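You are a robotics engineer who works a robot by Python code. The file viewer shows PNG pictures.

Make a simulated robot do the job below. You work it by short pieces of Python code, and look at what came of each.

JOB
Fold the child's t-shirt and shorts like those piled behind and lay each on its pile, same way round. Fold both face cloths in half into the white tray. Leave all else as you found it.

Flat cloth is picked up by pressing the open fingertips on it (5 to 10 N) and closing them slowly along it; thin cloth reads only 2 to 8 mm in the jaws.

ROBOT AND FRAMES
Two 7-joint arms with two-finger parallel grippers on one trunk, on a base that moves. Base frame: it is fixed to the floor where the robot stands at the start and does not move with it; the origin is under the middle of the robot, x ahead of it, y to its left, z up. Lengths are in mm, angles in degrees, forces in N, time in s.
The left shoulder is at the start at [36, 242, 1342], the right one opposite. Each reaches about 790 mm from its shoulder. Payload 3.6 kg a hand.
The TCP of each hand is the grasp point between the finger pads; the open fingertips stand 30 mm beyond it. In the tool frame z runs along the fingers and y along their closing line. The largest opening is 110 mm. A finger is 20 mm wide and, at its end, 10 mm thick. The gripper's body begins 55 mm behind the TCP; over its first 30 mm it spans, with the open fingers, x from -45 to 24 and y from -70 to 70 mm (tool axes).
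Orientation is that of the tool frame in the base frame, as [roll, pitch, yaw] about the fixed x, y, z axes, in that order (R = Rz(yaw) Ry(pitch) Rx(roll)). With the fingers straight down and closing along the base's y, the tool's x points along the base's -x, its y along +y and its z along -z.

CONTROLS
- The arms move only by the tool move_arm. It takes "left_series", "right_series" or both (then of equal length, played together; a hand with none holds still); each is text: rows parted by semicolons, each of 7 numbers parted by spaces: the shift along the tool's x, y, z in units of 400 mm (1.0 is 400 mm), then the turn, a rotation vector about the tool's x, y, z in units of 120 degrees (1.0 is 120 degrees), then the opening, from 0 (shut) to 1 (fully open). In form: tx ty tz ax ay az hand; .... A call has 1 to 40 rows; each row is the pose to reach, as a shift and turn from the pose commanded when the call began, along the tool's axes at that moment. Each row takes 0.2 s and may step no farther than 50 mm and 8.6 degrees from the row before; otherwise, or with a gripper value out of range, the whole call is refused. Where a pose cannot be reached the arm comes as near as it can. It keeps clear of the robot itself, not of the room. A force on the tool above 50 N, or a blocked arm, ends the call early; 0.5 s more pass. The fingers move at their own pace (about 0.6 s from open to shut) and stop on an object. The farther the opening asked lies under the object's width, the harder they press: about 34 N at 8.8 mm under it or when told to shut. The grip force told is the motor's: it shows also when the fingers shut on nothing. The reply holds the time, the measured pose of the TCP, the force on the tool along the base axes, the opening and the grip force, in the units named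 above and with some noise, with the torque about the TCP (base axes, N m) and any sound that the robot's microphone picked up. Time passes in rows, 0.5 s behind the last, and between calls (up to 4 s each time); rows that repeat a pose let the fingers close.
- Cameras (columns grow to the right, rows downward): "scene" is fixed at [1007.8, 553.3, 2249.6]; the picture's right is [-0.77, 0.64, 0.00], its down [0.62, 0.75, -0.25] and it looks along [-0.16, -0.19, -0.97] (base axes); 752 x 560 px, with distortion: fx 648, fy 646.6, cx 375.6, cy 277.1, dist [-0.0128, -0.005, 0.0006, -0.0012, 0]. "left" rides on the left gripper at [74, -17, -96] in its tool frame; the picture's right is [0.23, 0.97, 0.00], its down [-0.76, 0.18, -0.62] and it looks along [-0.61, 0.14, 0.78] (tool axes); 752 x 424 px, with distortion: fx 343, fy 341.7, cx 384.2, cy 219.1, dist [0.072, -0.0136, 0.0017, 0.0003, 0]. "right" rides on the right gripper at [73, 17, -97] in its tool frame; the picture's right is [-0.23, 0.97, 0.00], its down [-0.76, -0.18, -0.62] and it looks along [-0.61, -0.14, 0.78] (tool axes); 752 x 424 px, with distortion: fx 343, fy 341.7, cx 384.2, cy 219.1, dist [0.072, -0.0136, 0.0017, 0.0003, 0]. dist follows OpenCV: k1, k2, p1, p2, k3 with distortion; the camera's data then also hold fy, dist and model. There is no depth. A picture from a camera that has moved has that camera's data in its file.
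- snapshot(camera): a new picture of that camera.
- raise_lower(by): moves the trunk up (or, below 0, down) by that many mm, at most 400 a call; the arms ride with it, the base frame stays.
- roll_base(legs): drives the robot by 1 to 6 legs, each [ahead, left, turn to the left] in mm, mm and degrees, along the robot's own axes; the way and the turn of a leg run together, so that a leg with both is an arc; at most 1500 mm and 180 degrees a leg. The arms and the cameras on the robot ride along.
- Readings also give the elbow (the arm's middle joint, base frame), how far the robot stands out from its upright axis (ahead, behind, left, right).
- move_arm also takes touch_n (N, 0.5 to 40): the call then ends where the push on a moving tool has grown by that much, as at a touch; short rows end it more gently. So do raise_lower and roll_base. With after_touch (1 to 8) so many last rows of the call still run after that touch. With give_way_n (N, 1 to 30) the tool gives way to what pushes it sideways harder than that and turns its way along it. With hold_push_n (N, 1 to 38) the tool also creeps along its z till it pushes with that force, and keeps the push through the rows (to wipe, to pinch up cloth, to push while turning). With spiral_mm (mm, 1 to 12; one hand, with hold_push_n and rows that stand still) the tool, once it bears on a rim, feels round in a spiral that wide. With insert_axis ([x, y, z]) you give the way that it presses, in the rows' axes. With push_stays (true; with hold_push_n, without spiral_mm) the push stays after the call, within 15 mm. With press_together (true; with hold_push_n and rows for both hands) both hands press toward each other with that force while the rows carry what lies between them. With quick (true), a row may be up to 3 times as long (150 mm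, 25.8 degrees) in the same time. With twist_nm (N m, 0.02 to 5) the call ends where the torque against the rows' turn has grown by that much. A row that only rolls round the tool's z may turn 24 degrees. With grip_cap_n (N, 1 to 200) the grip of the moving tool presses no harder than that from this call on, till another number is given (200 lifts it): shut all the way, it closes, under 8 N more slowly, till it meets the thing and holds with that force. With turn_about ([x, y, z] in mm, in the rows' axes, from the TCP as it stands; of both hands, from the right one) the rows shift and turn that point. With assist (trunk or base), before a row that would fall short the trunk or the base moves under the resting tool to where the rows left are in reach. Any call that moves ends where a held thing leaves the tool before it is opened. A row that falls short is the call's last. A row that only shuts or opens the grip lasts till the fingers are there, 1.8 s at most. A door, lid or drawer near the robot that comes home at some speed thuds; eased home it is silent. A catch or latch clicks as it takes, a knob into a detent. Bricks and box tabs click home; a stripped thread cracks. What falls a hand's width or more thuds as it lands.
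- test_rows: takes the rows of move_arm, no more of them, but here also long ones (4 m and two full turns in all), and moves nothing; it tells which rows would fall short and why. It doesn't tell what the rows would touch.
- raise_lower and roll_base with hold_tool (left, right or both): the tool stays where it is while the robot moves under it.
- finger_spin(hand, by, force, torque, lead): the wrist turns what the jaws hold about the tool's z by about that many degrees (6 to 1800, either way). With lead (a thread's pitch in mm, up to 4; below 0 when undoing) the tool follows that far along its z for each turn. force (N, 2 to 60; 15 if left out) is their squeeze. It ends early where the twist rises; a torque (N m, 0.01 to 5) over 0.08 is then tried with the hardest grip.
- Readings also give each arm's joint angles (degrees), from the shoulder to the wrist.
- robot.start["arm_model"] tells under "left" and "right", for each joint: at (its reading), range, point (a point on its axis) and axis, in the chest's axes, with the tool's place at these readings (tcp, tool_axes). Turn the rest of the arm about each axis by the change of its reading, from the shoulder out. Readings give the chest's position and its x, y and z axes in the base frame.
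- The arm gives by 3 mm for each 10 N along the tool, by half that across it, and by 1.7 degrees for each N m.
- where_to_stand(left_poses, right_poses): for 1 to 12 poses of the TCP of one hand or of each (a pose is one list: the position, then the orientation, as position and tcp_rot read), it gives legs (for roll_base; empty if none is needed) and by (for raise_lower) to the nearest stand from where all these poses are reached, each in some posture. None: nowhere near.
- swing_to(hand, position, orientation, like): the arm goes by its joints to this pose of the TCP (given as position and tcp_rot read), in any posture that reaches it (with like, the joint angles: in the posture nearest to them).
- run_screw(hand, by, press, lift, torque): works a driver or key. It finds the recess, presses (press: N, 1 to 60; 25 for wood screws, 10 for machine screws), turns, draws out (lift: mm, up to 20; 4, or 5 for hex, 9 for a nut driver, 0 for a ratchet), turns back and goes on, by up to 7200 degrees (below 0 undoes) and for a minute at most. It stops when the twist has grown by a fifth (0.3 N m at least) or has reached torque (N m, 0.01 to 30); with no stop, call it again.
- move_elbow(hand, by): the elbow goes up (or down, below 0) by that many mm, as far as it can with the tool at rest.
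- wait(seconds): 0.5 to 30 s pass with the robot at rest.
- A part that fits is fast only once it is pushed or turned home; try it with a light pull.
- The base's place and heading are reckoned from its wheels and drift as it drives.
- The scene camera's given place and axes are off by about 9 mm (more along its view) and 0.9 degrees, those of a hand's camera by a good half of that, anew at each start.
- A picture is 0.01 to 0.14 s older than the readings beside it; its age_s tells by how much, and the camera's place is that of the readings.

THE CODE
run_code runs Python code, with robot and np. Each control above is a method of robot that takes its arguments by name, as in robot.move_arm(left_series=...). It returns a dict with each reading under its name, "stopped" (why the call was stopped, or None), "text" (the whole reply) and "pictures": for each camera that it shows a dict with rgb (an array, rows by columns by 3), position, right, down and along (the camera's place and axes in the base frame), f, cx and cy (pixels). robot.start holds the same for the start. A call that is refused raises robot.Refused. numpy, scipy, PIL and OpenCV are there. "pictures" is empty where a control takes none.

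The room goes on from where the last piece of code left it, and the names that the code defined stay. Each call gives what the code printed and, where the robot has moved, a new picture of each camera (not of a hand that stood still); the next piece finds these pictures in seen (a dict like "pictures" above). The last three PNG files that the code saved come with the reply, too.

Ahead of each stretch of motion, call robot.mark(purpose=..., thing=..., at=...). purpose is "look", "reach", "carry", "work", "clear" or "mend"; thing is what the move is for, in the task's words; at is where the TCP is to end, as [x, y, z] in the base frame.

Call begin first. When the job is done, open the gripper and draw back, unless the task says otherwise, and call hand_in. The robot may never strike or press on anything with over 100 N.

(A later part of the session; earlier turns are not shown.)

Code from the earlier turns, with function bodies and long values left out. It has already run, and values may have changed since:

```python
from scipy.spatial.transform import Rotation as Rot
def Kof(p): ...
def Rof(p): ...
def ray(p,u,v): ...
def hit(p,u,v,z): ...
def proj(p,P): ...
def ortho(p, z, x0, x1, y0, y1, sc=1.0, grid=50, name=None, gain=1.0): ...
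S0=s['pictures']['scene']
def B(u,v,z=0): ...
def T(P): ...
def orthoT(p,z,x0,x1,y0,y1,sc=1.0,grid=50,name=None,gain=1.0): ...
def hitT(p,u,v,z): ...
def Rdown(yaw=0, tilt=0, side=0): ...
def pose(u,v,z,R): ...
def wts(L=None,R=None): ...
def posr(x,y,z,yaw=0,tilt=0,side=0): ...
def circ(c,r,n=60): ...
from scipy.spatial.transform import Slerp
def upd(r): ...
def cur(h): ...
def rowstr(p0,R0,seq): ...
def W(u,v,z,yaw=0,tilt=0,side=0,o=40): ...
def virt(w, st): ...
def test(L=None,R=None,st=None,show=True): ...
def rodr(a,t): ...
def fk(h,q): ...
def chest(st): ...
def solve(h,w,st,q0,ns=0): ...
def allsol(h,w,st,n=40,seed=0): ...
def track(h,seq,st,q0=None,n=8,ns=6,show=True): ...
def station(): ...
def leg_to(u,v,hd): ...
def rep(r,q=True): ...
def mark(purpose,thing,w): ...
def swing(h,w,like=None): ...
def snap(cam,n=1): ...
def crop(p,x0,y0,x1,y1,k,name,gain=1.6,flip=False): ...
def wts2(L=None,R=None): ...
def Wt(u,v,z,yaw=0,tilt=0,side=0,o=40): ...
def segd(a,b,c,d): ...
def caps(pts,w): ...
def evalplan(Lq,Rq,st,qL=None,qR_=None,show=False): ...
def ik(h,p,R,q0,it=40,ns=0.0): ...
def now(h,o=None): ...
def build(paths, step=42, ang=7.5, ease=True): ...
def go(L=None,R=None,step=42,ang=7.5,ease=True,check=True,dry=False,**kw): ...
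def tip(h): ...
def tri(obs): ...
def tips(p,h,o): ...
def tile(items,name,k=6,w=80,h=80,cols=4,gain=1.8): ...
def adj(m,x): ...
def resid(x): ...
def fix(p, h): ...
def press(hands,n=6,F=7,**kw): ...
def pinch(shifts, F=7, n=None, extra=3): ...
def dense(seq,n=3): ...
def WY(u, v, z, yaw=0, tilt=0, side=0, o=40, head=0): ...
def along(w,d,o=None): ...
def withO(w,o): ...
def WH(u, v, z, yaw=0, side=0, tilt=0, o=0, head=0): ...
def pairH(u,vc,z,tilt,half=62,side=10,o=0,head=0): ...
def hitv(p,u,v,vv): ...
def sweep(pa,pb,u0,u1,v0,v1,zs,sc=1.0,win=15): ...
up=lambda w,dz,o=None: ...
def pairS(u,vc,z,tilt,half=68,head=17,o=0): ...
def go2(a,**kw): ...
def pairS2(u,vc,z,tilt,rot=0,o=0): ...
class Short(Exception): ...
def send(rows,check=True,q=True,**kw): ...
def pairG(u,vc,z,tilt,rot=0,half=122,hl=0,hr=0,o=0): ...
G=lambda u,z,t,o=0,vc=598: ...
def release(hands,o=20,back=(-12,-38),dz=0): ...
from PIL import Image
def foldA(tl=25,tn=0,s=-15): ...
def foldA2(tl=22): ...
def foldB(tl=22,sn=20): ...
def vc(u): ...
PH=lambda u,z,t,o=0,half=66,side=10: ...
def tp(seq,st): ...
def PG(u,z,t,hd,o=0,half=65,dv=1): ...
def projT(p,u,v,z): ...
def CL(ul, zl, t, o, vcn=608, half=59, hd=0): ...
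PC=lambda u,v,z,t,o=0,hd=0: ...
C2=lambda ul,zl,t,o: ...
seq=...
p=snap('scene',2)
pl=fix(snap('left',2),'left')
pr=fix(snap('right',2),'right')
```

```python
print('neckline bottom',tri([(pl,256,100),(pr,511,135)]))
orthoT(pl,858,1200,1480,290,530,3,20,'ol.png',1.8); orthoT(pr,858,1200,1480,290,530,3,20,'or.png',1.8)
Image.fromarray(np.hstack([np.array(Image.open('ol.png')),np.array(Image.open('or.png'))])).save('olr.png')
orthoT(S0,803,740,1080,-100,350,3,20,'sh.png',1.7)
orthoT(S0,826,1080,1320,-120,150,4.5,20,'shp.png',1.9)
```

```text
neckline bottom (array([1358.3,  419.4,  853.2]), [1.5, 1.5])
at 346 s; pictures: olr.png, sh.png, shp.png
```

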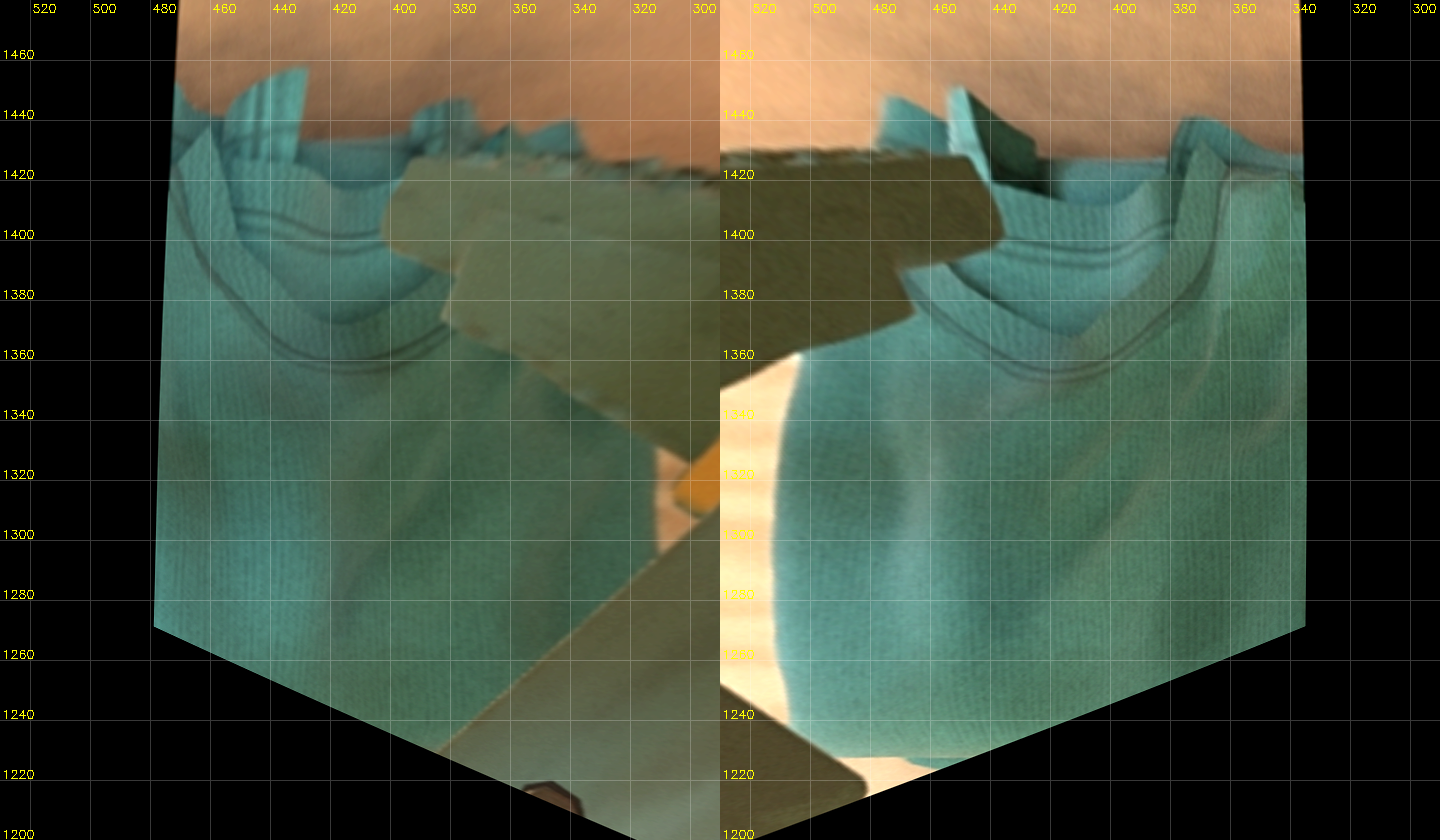

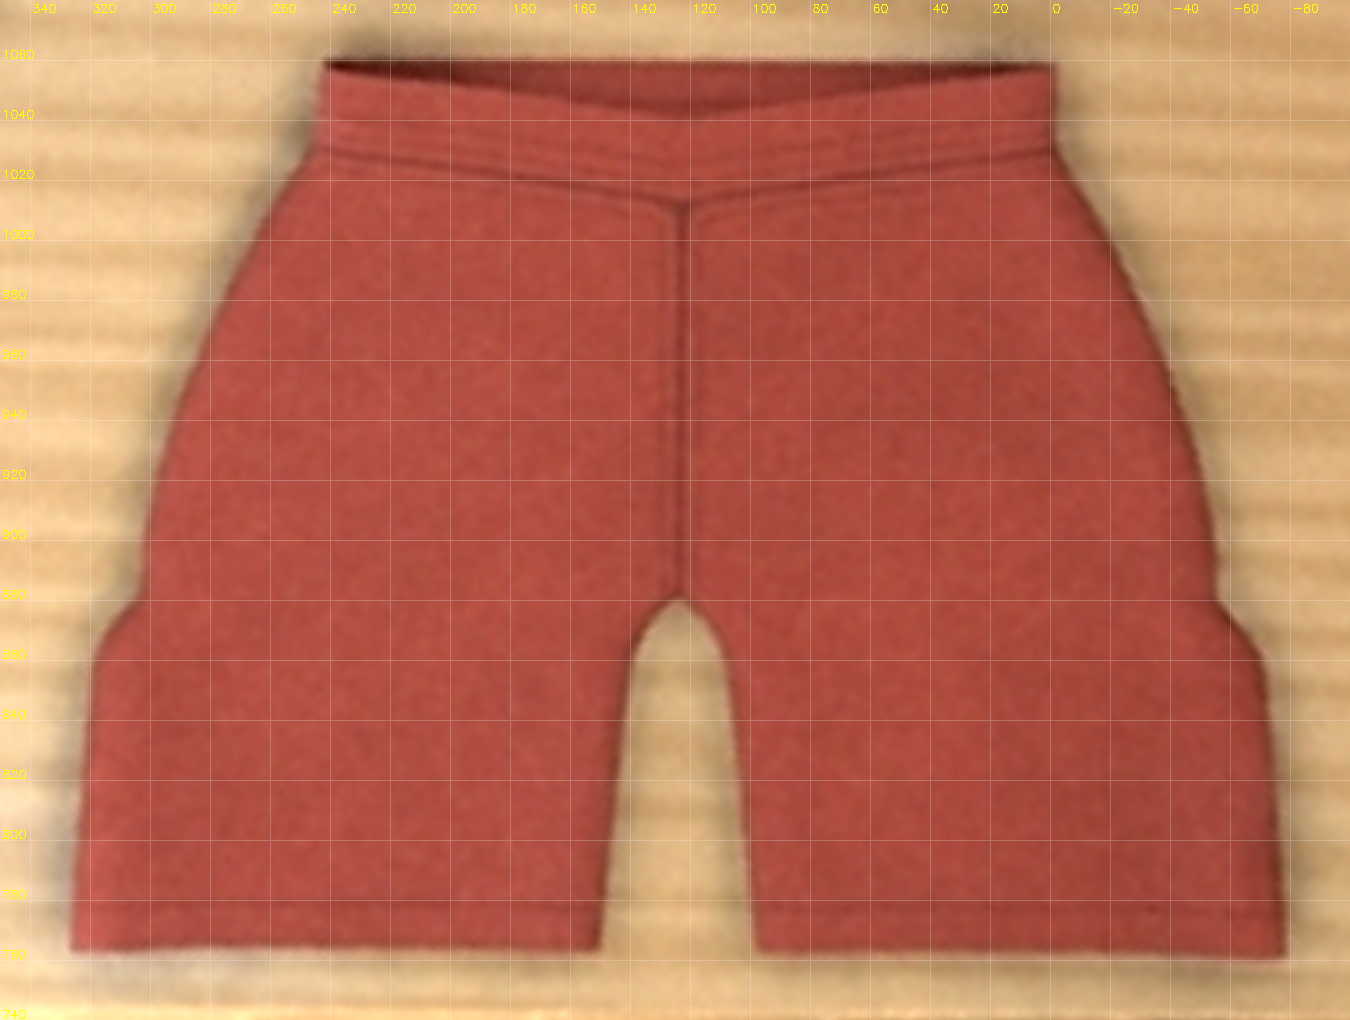

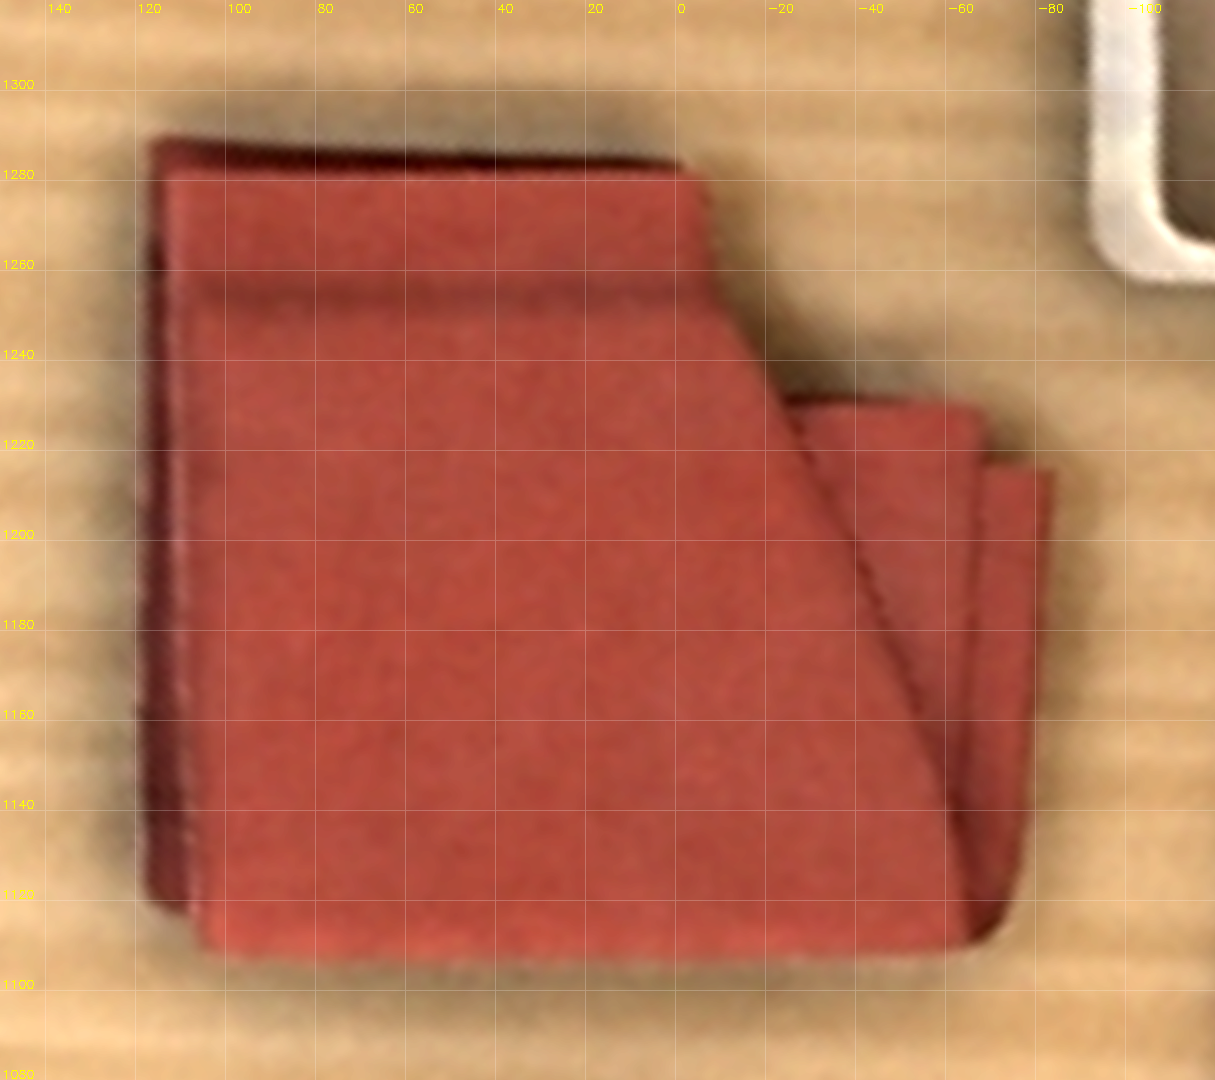

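```python
def flipS(far,tl=20,sf=25,sn=22):
    F=[Wt(1040,233,850,0,tl,0,28),Wt(1040,221,806,0,tl,0,0),Wt(1040,195,855,0,tl,sf*.25,0),Wt(1040,123,890,0,tl,sf*.5,0),Wt(1040,55,860,0,tl,sf*.8,0),Wt(1040,25,818,0,tl,sf,0),Wt(1040,-10,825,0,tl,sf,0)]
    N=[Wt(780,314,850,0,0,0,28),Wt(780,302,803,0,0,0,0),Wt(780,250,895,0,0,sn*.25,0),Wt(780,123,962,0,0,sn*.5,0),Wt(780,0,900,0,0,sn*.8,0),Wt(780,-56,818,0,0,sn,0),Wt(780,-90,825,0,0,sn*.8,0)]
    return (F,N) if far=='left' else (N,F)
res=[]
q0L=[95,30,-90,100,95,-90,95]; q0R=[90,30,-90,100,95,-90,95]
for far in ('left','right'):
  for u0 in (400,440,480):
    for v0 in ((170,220,270) if far=='left' else (-20,30,80)):
      for hd in ((0,-10,-20) if far=='left' else (0,10,20)):
        st=(u0,v0,hd,1176.6); Lq,Rq=flipS(far,28,22,20 if far=='left' else 10)
        e=evalplan([Lq[0]]+Lq,[Rq[0]]+Rq,st,q0L,q0R); res.append((far,st,e))
for far,st,e in sorted(res,key=lambda a:(a[2][0]>2,a[2][0]//10,-min(a[2][1],a[2][2],a[2][3]*4)))[:16]: print(far,st,e)
```

```text
right (480, -20, 20, 1176.6) (20, 50, 50, 3)
right (480, 30, 10, 1176.6) (23, 34, 55, 3)
right (480, 80, 0, 1176.6) (23, 12, 52, 3)
left (480, 220, -20, 1176.6) (37, 51, 51, 3)
right (440, -20, 20, 1176.6) (31, 41, 90, 3)
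right (440, 30, 10, 1176.6) (35, 22, 95, 3)
right (440, 80, 0, 1176.6) (33, -3, 92, 3)
left (440, 220, -20, 1176.6) (49, 37, 82, 3)
left (480, 170, -10, 1176.6) (48, 31, 61, 3)
right (480, -20, 10, 1176.6) (47, 42, 50, 3)
left (440, 170, -10, 1176.6) (58, 14, 99, 3)
right (400, 30, 10, 1176.6) (51, 12, 125, 3)
right (440, -20, 10, 1176.6) (55, 29, 90, 3)
right (400, 80, 0, 1176.6) (52, -20, 120, 3)
left (480, 170, -20, 1176.6) (66, 52, 61, 3)
right (480, 30, 0, 1176.6) (63, 23, 55, 3)
at 346 s; pictures: none, as the robot has not moved
```

```python
def elb(Rq,st,q0):
    b=track('right',Rq,st,q0,n=4,show=False); return round(min(T(x[2][3])[1] for x in b[1:]))
res=[]
for u0 in (480,510):
    for v0 in (-80,-50,-20):
      for hd in (18,26,34):
        for tl in (20,30):
          st=(u0,v0,hd,1176.6); Lq,Rq=flipS('right',tl,16,8); Lq=Lq[:-1]; Rq=Rq[:-1]
          e=evalplan([Lq[0]]+Lq,[Rq[0]]+Rq,st,q0L,q0R); res.append((tl,st,e,elb(Rq,st,q0R)))
for tl,st,e,el in sorted(res,key=lambda a:(a[2][0]>2,a[2][0]//10,-min(a[2][1],a[2][2],a[2][3]*4)))[:14]: print(tl,st,e,el)
```

```text
30 (510, -20, 18, 1176.6) (0, 49, 20, 5) -312
30 (480, -50, 26, 1176.6) (0, 52, 52, 4) -313
20 (510, -50, 26, 1176.6) (0, 81, 22, 4) -317
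30 (510, -50, 26, 1176.6) (0, 59, 22, 4) -316
20 (480, -80, 34, 1176.6) (0, 81, 50, 3) -317
30 (480, -80, 34, 1176.6) (0, 60, 50, 3) -315
20 (510, -80, 34, 1176.6) (0, 81, 20, 3) -319
30 (510, -80, 34, 1176.6) (0, 61, 20, 3) -316
20 (510, -20, 26, 1176.6) (1, 81, 20, 3) -316
30 (510, -20, 26, 1176.6) (1, 58, 20, 3) -315
20 (480, -50, 26, 1176.6) (4, 80, 52, 3) -312
30 (480, -20, 18, 1176.6) (3, 43, 50, 3) -306
30 (510, -80, 26, 1176.6) (5, 60, 20, 3) -316
20 (510, -50, 34, 1176.6) (7, 81, 22, 3) -318
at 346 s; pictures: none, as the robot has not moved
```

```python
SD=(485,-55,28,1176.6)
Lq,Rq=flipS('right',24,16,8)
hL=Wt(772,314,880,0,0,0,28); hR=Wt(1020,233,935,0,24,0,28)
test([hL]+Lq,[hR]+Rq,SD)
vL,vR=virt(hL,SD),virt(hR,SD)
mL=WY(1190,560,965,-60,22,-5,32); mR=WY(1290,370,975,35,34,5,32)
mL=(mL[0],Slerp([0,1],Rot.concatenate([now('left')[1],vL[1]]))(0.5),32); mR=(mR[0],Slerp([0,1],Rot.concatenate([now('right')[1],vR[1]]))(0.5),32)
print(evalplan(dense([now('left'),mL,vL]),dense([now('right'),mR,vR]),station()))
mark('reach','shorts',hL)
r=go([mL,vL],[mR,vR])
p=snap('scene',2); pl=fix(snap('left',2),'left'); pr=fix(snap('right',2),'right')
Image.fromarray(np.clip(np.vstack([np.rot90(pl['rgb'],2),np.rot90(pr['rgb'],2)])*1.4,0,255).astype(np.uint8)).resize((1128,1272)).save('hc.png')
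```

```text
left hand would fall short: row 6, 7, 8 (row 6: the arm would meet the robot's body; short by 45.0 mm and 1.0 degrees; another posture of the arm reaches the last pose; with assist the robot looks for a place from which the rows are in reach)
(0, 59, 175, 13)
rows 17
stopped: None | t 349.9 | station [6.1280e+02 4.1510e+02 4.0000e-01 1.1774e+03]
  left [1037.4  610.4  910.3] zax [-0. -0. -1.] F [0.6, 0.1, -0.3] open 27.3 grip 0.0 q [  88.   48.  -91.  117.  111. -103.   74.] elbow [ 911.  870. 1130.]
  right [1209.8  428.6  962.8] zax [ 0.36 -0.19 -0.91] F [-0.2, -0.1, 0.2] open 27.3 grip 0.1 q [  66.  -15.  -39.   64.   56. -138.  119.] elbow [ 949.  273. 1034.]
  >> left joints allow a turn about the tool's z of [270.0, -100.0]
  >> right joints allow a turn about the tool's z of [60.0, -300.0]
at 350 s; pictures: scene, right, left, hc.png
```

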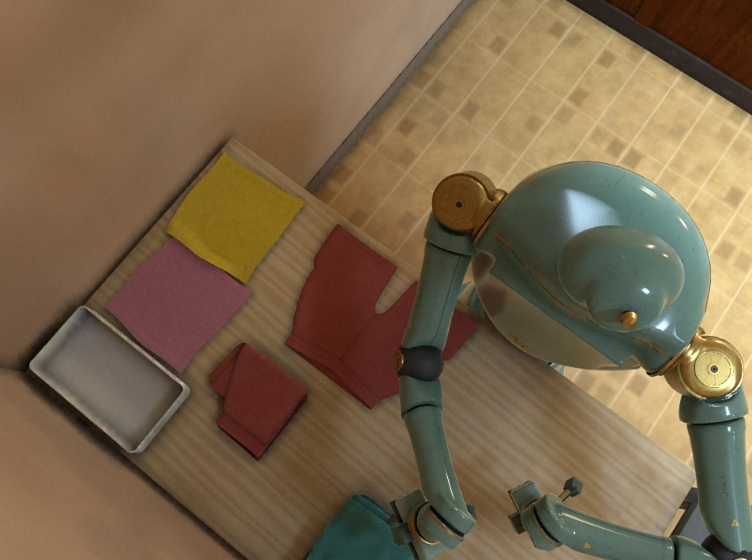

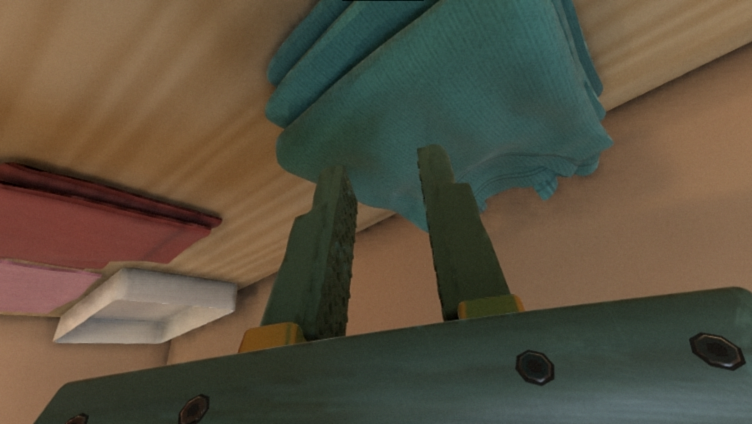

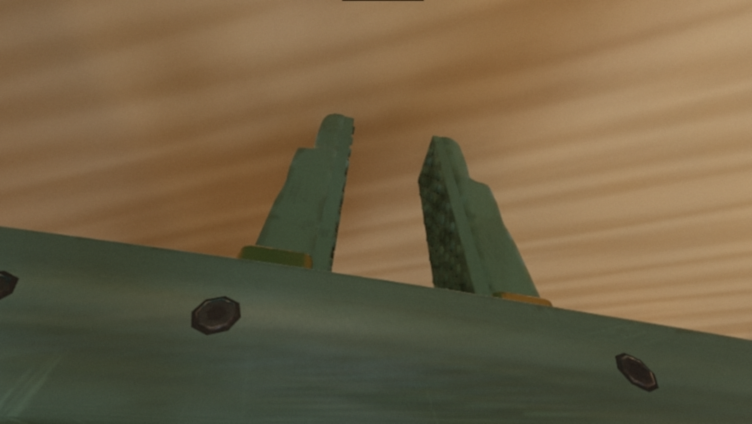

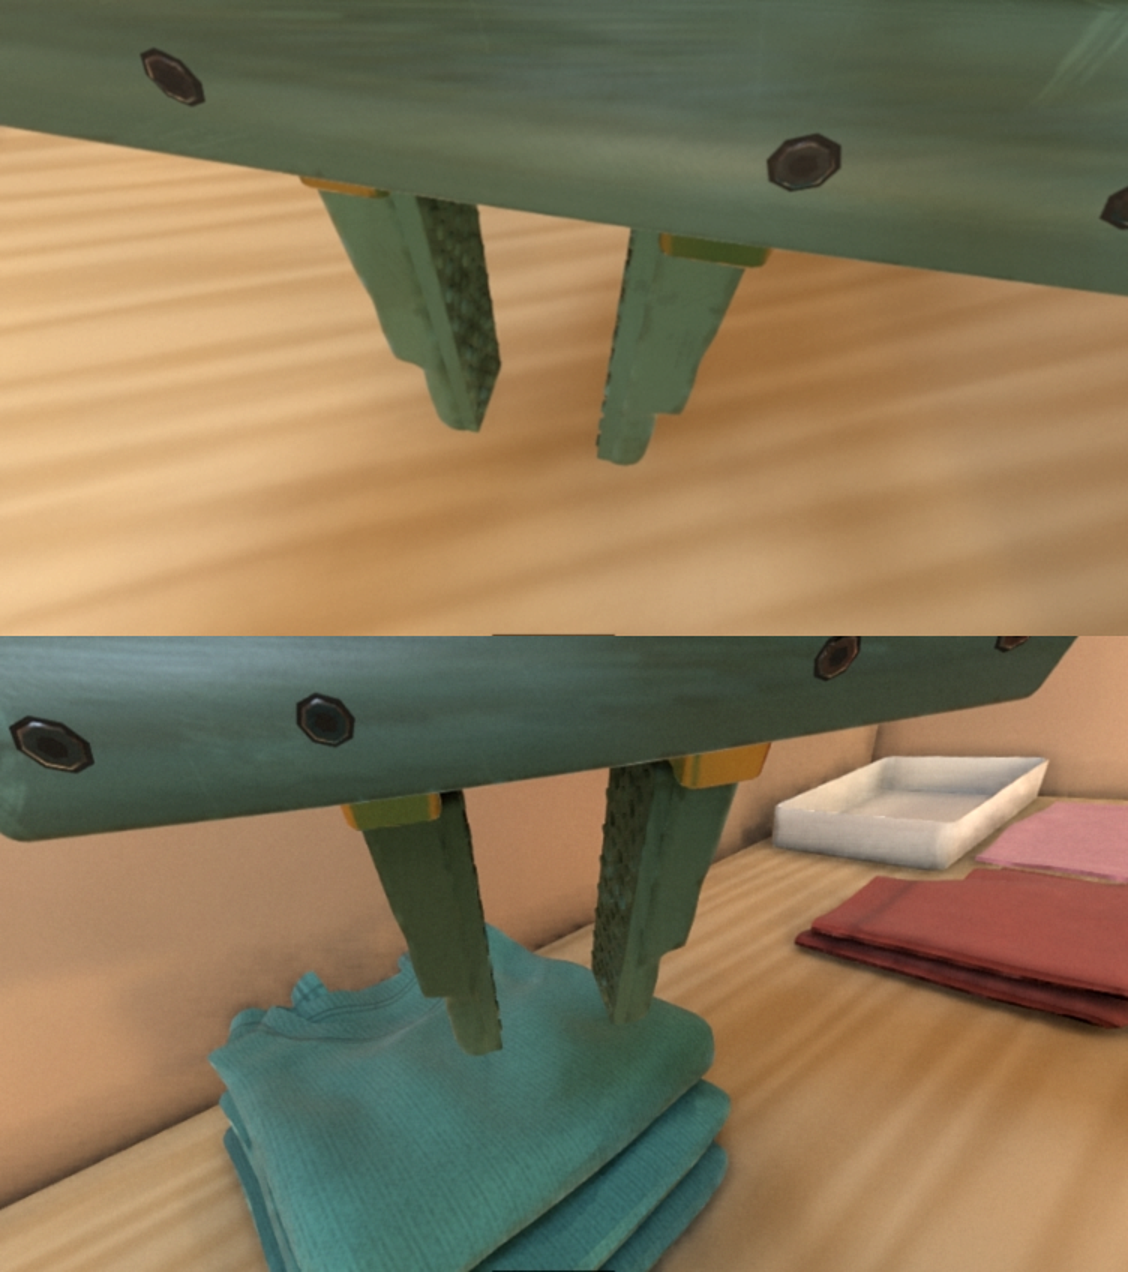

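```python
def flipS2(tl=24,sf=16,sn=8,tn=-10):
    F=[Wt(1040,233,850,0,tl,0,28),Wt(1040,221,806,0,tl,0,0),Wt(1040,195,855,0,tl,sf*.25,0),Wt(1040,123,890,0,tl,sf*.5,0),Wt(1040,55,860,0,tl,sf*.8,0),Wt(1040,25,818,0,tl,sf,0),Wt(1040,-10,825,0,tl,sf,0)]
    N=[Wt(780,314,850,0,0,0,28),Wt(780,302,803,0,0,0,0),Wt(780,250,895,0,tn*.4,sn*.25,0),Wt(780,123,962,0,tn,sn*.5,0),Wt(780,0,900,0,tn,sn*.8,0),Wt(780,-56,818,0,tn,sn,0),Wt(780,-90,825,0,tn,sn*.5,0)]
    return N,F
for st in [(485,-55,28),(460,-55,26),(450,-40,22),(465,-75,24),(440,-60,24)]:
    for tn in (0,-12):
        Lq,Rq=flipS2(30,16,10,tn); st4=st+(1177.4,)
        t=test(Lq,Rq,st4,show=False)['text']
        print(st,tn,evalplan(Lq,Rq,st4),t[:170])
crop(pr,30,240,260,370,6,'tray.png',1.2)
crop(S0,10,290,210,470,5,'tray_s.png',1.2)
```

```text
(485, -55, 28) 0 (10, 44, 47, 3) left hand would fall short: row 5, 6, 7 (row 5: the arm would meet the robot's body; short by 46.0 mm and 1.0 degrees; the last pose is in reach with the trunk moved by 1
(485, -55, 28) -12 (24, 8, 75, 3) left hand would fall short: row 7 (row 7: joint 2 at its end (1 is at the shoulder); short by 21.0 mm and 3.0 degrees; no clear posture reaches the last pose from here; i
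(460, -55, 26) 0 (12, 47, 71, 3) every row is in reach
(460, -55, 26) -12 (29, 7, 100, 3) left hand would fall short: row 7 (row 7: joint 2 at its end (1 is at the shoulder); short by 20.0 mm and 3.0 degrees; no clear posture reaches the last pose from here; i
(450, -40, 22) 0 (13, 38, 81, 3) every row is in reach
(450, -40, 22) -12 (30, -2, 106, 3) left hand would fall short: row 7 (row 7: joint 2 at its end (1 is at the shoulder); short by 11.0 mm and 1.0 degrees; no clear posture reaches the last pose from here; i
(465, -75, 24) 0 (23, 47, 65, 3) every row is in reach
(465, -75, 24) -12 (23, 4, 94, 3) every row is in reach
(440, -60, 24) 0 (23, 39, 91, 3) every row is in reach
(440, -60, 24) -12 (26, -1, 117, 3) left hand would fall short: row 7 (row 7: joint 2 at its end (1 is at the shoulder); short by 4.0 mm and 1.0 degrees; no clear posture reaches the last pose from here; it
at 350 s; pictures: scene, tray.png, tray_s.png
```

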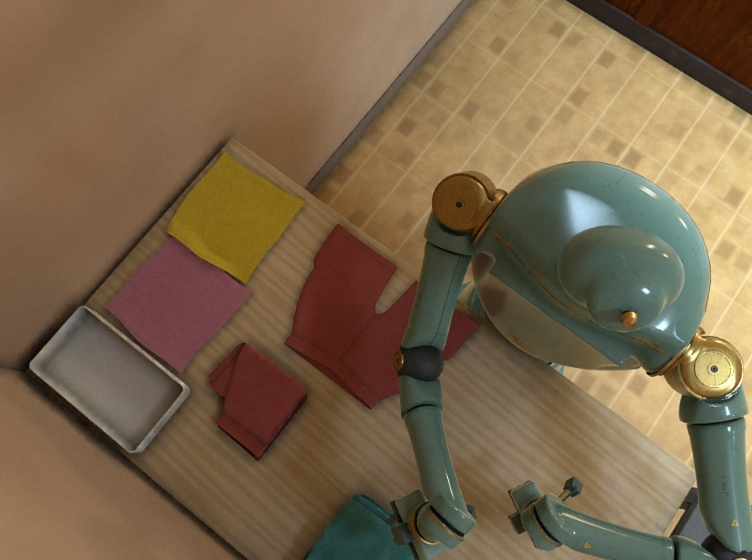

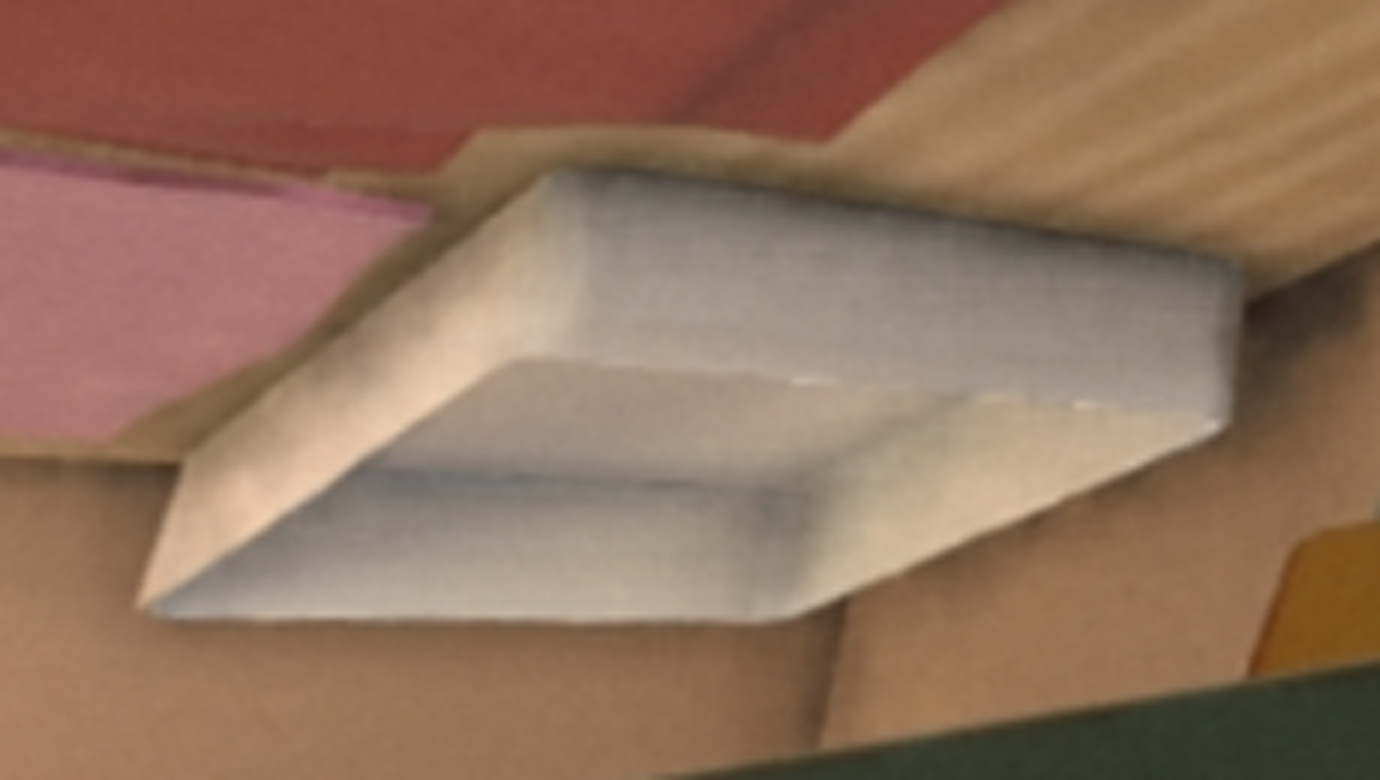

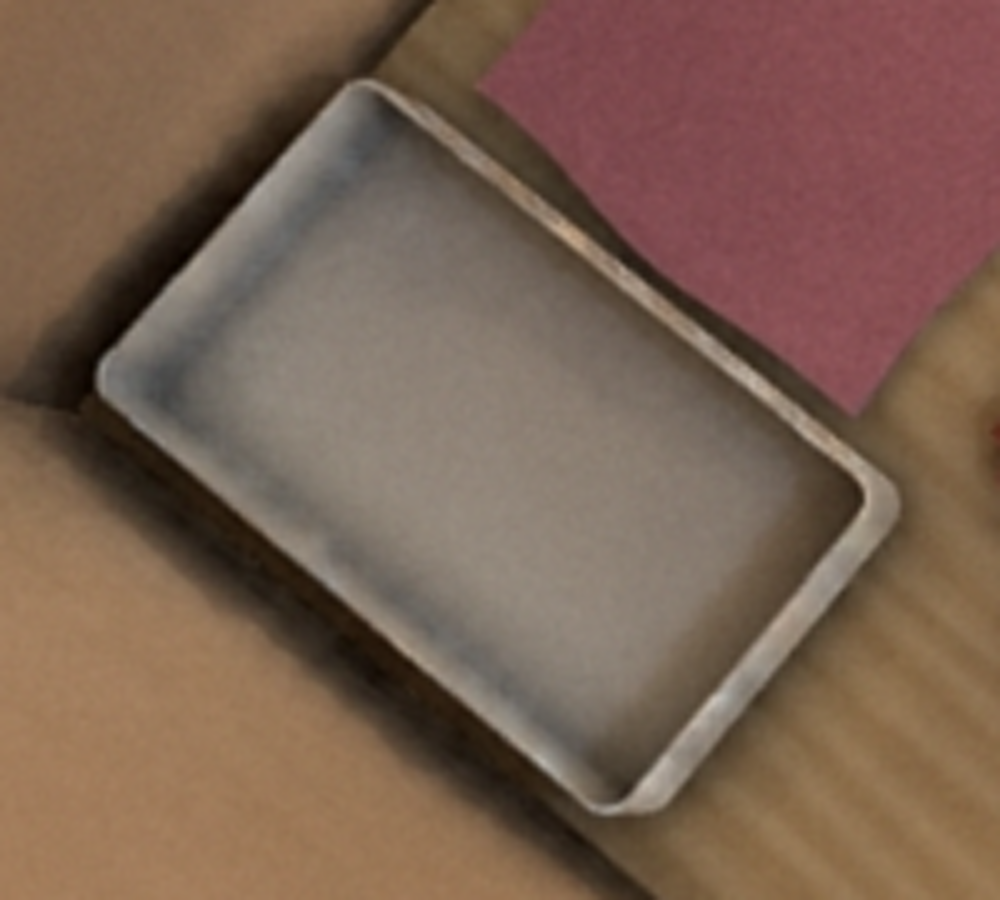

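```python
for a,b in (((116.7,299.7),(183.6,388)),((233.7,310.8),(132,452)),((53.7,341.7),(82.4,306.4)),((160,343),(30,365))):
    print(tri([(pr,)+a,(S0,)+b]))
print(hitT(pr,122,268.7,800),hitT(pr,237,284,800),hitT(pr,60.5,317,800))
PRT=pr
r=rep(robot.roll_base(legs=[leg_to(462,-55,26)]))
hL=Wt(772,314,858,0,0,0,28); hR=Wt(1026,233,856,0,28,0,28)
r=go([hL],[hR])
p=snap('scene',2); pl=fix(snap('left',2),'left'); pr=fix(snap('right',2),'right')
orthoT(pl,803,730,890,230,390,5,20,'ol.png',1.5); orthoT(pr,803,960,1120,150,310,5,20,'or.png',1.5)
Image.fromarray(np.hstack([np.array(Image.open('ol.png')),np.array(Image.open('or.png'))])).save('olr.png')
```

```text
(array([1270.9, -101.4,  849.3]), [7.1, 7.1])
(array([1436.2,  -98.8,  850.3]), [8.0, 8.0])
(array([1271.3, -397.8,  850.5]), [9.2, 9.2])
(array([1437. , -397.8,  850.1]), [12.2, 12.2])
[1277.41358333 -113.4042104   800.        ] [1447.65219121 -102.16824253  800.        ] [1283.12365982 -426.7010468   800.        ]
stopped: None | t 353.3 | station [ 453.7  -49.8   25.7 1177.3]
  left [754.  311.3 909.9] zax [-0. -0. -1.] F [0.1, -0.3, -0.1] open 27.3 grip 0.1 q [  88.   48.  -91.  118.  111. -103.   74.] elbow [ 528.  490. 1130.]
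  right [987.7 221.9 962.3] zax [ 0.41 -0.02 -0.91] F [-0.2, -0.3, 0.6] open 27.3 grip 0.1 q [  66.  -15.  -39.   64.   56. -138.  119.] elbow [ 819.  -32. 1033.]
rows 3
stopped: None | t 354.3 | station [ 453.7  -49.3   25.7 1177.4]
  left [771.9 313.4 888.2] zax [ 0.  0. -1.] F [0.4, -0.1, -0.2] open 27.3 grip 0.1 q [  85.   45.  -91.  112.  108. -101.   74.] elbow [ 541.  483. 1117.]
  right [1011.9  231.7  883.1] zax [ 0.47 -0.01 -0.88] F [-0.1, 0.1, 0.8] open 27.3 grip 0.0 q [  66.  -12.  -51.   52.   45. -110.  107.] elbow [ 824.  -39. 1029.]
  >> left joints allow a turn about the tool's z of [250.0, -100.0]
  >> right joints allow a turn about the tool's z of [80.0, -290.0]
at 354 s; pictures: scene, right, left, ol.png, or.png, olr.png
```

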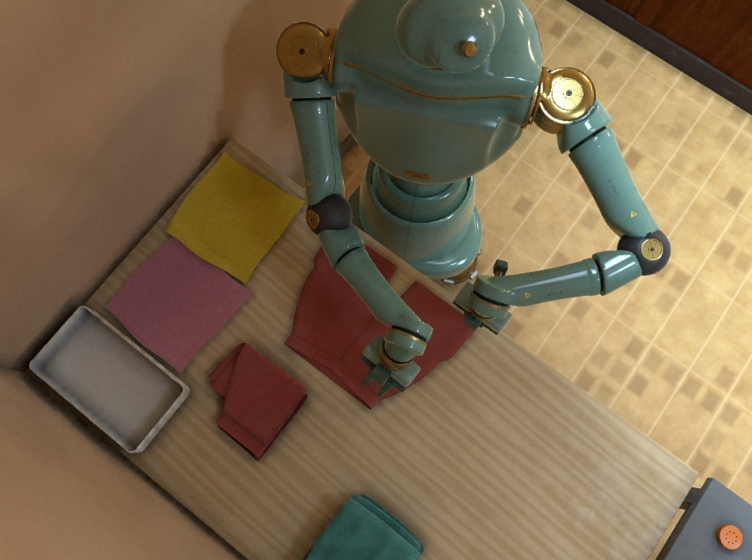

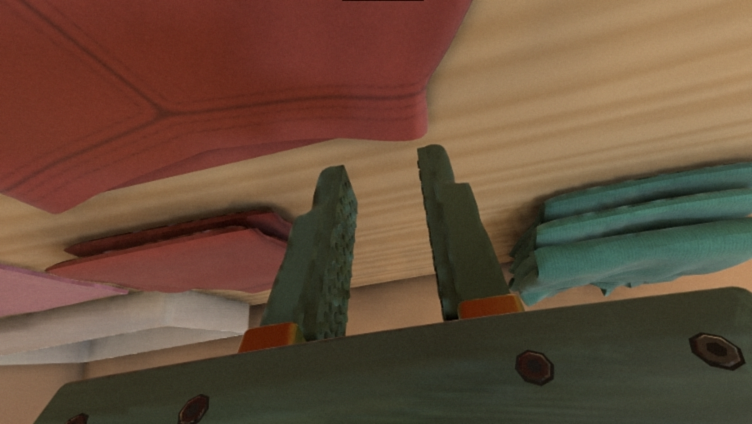

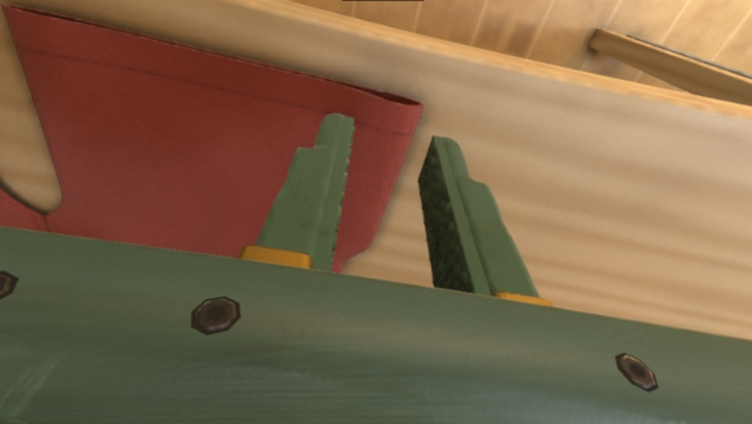

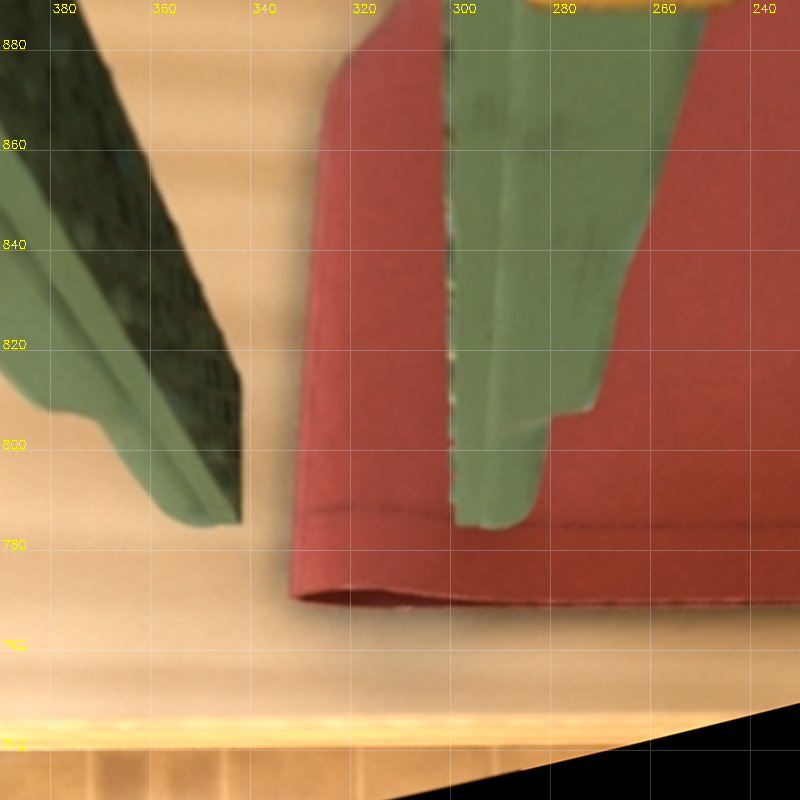

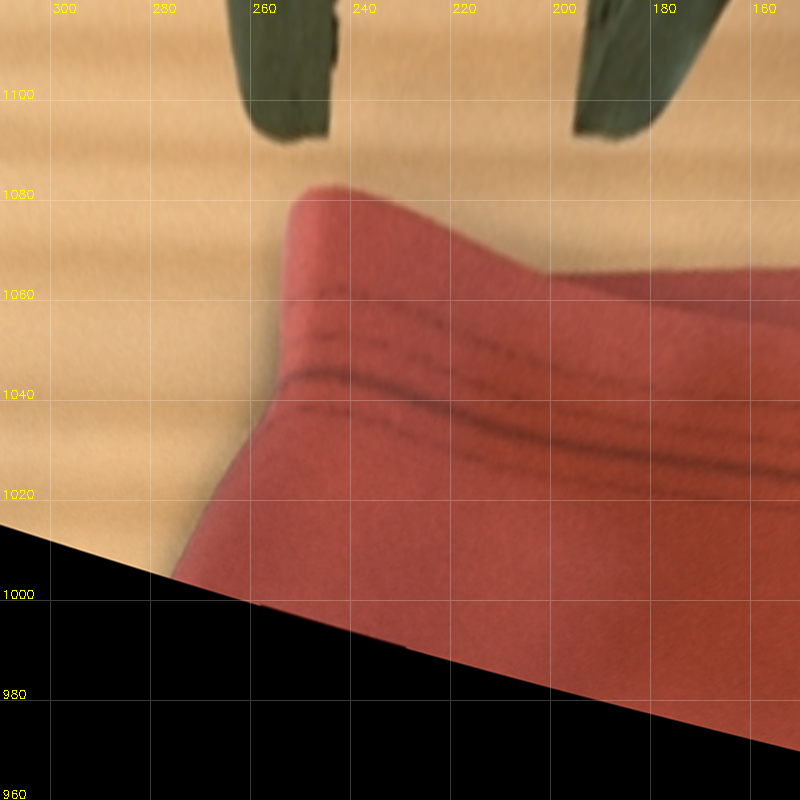

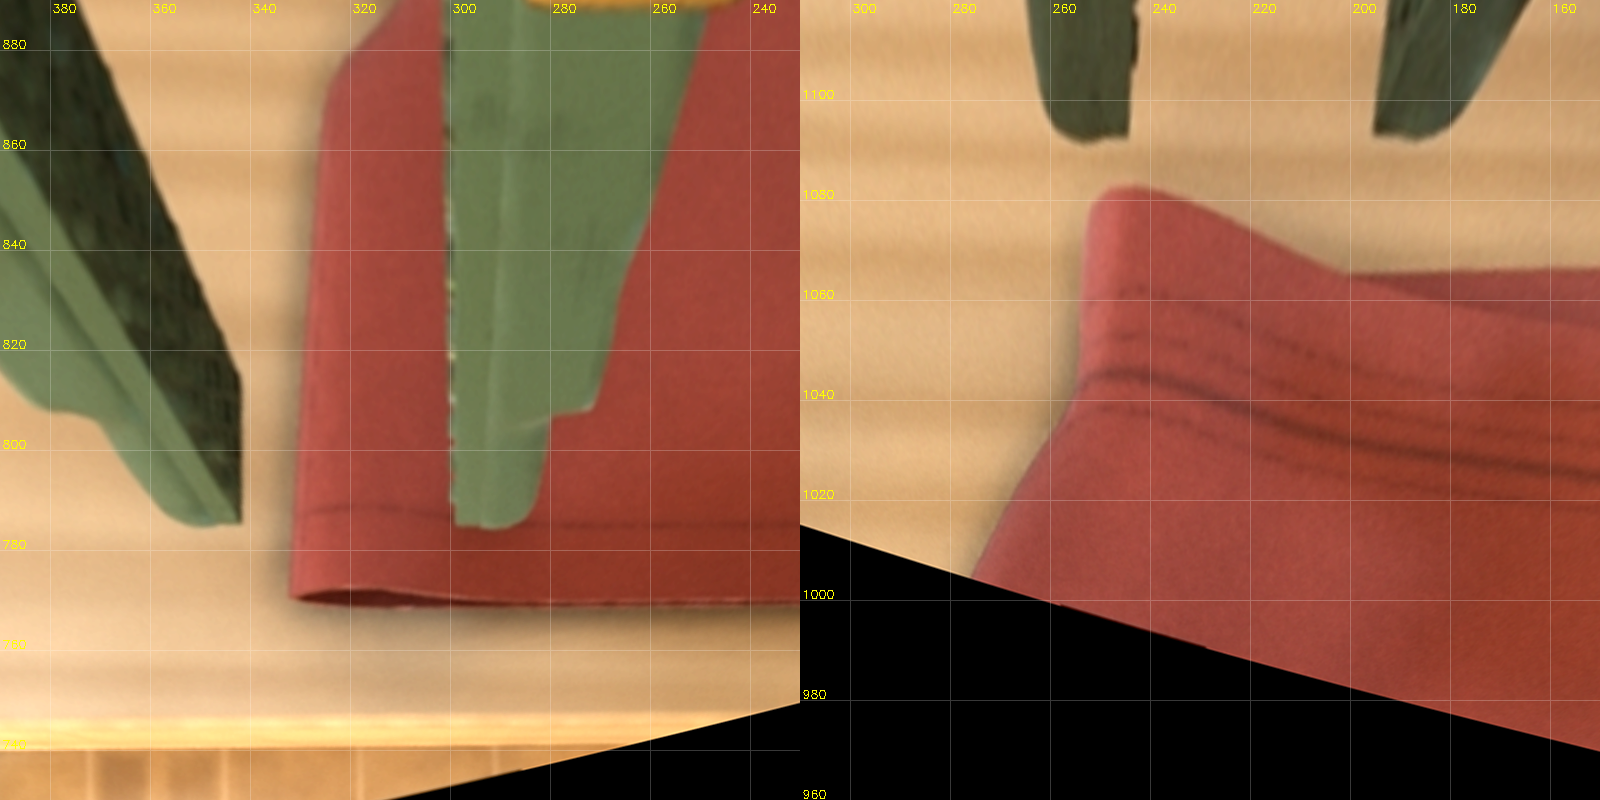

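```python
print('seam',hitT(pr,162,113,803),'crotch',hitT(pl,47,213,802),'inner corner',hitT(pl,3,5,802))
gL=Wt(790,321,804,0,0,0,28); gR=Wt(1052,243,810,0,28,0,30)
mark('reach','shorts',gL)
r=go([up(gL,24),gL],[up(gR,22),gR],q=False)
r=press(['left','right'],n=4,F=6)
r=pinch({'left':(0,-11,0),'right':(0,-12,0)},F=6,n=6,extra=1)
print(tip('left'),tip('right'))
p=snap('scene',3)
orthoT(p,803,700,1120,-120,380,2.2,50,'os.png',1.6)
```

```text
seam [1020.05748988  129.45336127  803.        ] crotch [887.91814084 128.72265644 802.        ] inner corner [771.88931442 151.06377497 802.        ]
rows 2
stopped: None | t 355.1 | station [ 453.7  -49.4   25.6 1177.4]
  left [789.8 321.1 834.1] zax [-0.01 -0.   -1.  ] F [0.3, -0.1, 0.1] open 27.3 grip 0.2 
  right [1037.2  243.7  836.4] zax [ 0.47  0.   -0.88] F [-0.1, -0.3, 0.4] open 30.3 grip 0.0 
  >> left joints allow a turn about the tool's z of [240.0, -110.0]
  >> right joints allow a turn about the tool's z of [80.0, -270.0]
stopped: None | t 356.3 | station [ 453.7  -49.4   25.7 1177.7]
  left [789.8 321.3 832.7] zax [-0. -0. -1.] F [-0.6, 0.2, 5.9] open 27.3 grip 0.0 
  right [1040.4  243.7  831.2] zax [ 0.47  0.01 -0.88] F [-0.8, -0.9, 3.0] open 30.3 grip 0.1 
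  >> left joints allow a turn about the tool's z of [240.0, -110.0]
  >> right joints allow a turn about the tool's z of [80.0, -260.0]
stopped: None | t 358.0 | station [ 453.7  -49.4   25.6 1177.7]
  left [790.4 310.1 833.1] zax [ 0.01 -0.   -1.  ] F [1.4, 2.0, 6.3] open 2.2 grip 33.7 
  right [1041.   232.8  831.2] zax [ 0.47  0.01 -0.88] F [-1.4, 1.2, 7.3] open 6.2 grip 3.5 
  >> left joints allow a turn about the tool's z of [240.0, -100.0]
  >> right joints allow a turn about the tool's z of [80.0, -270.0]
[790.70212016 310.04237313 803.101188  ] [1055.19431468  233.07060711  804.76154074]
at 358 s; pictures: scene, right, left, os.png
```

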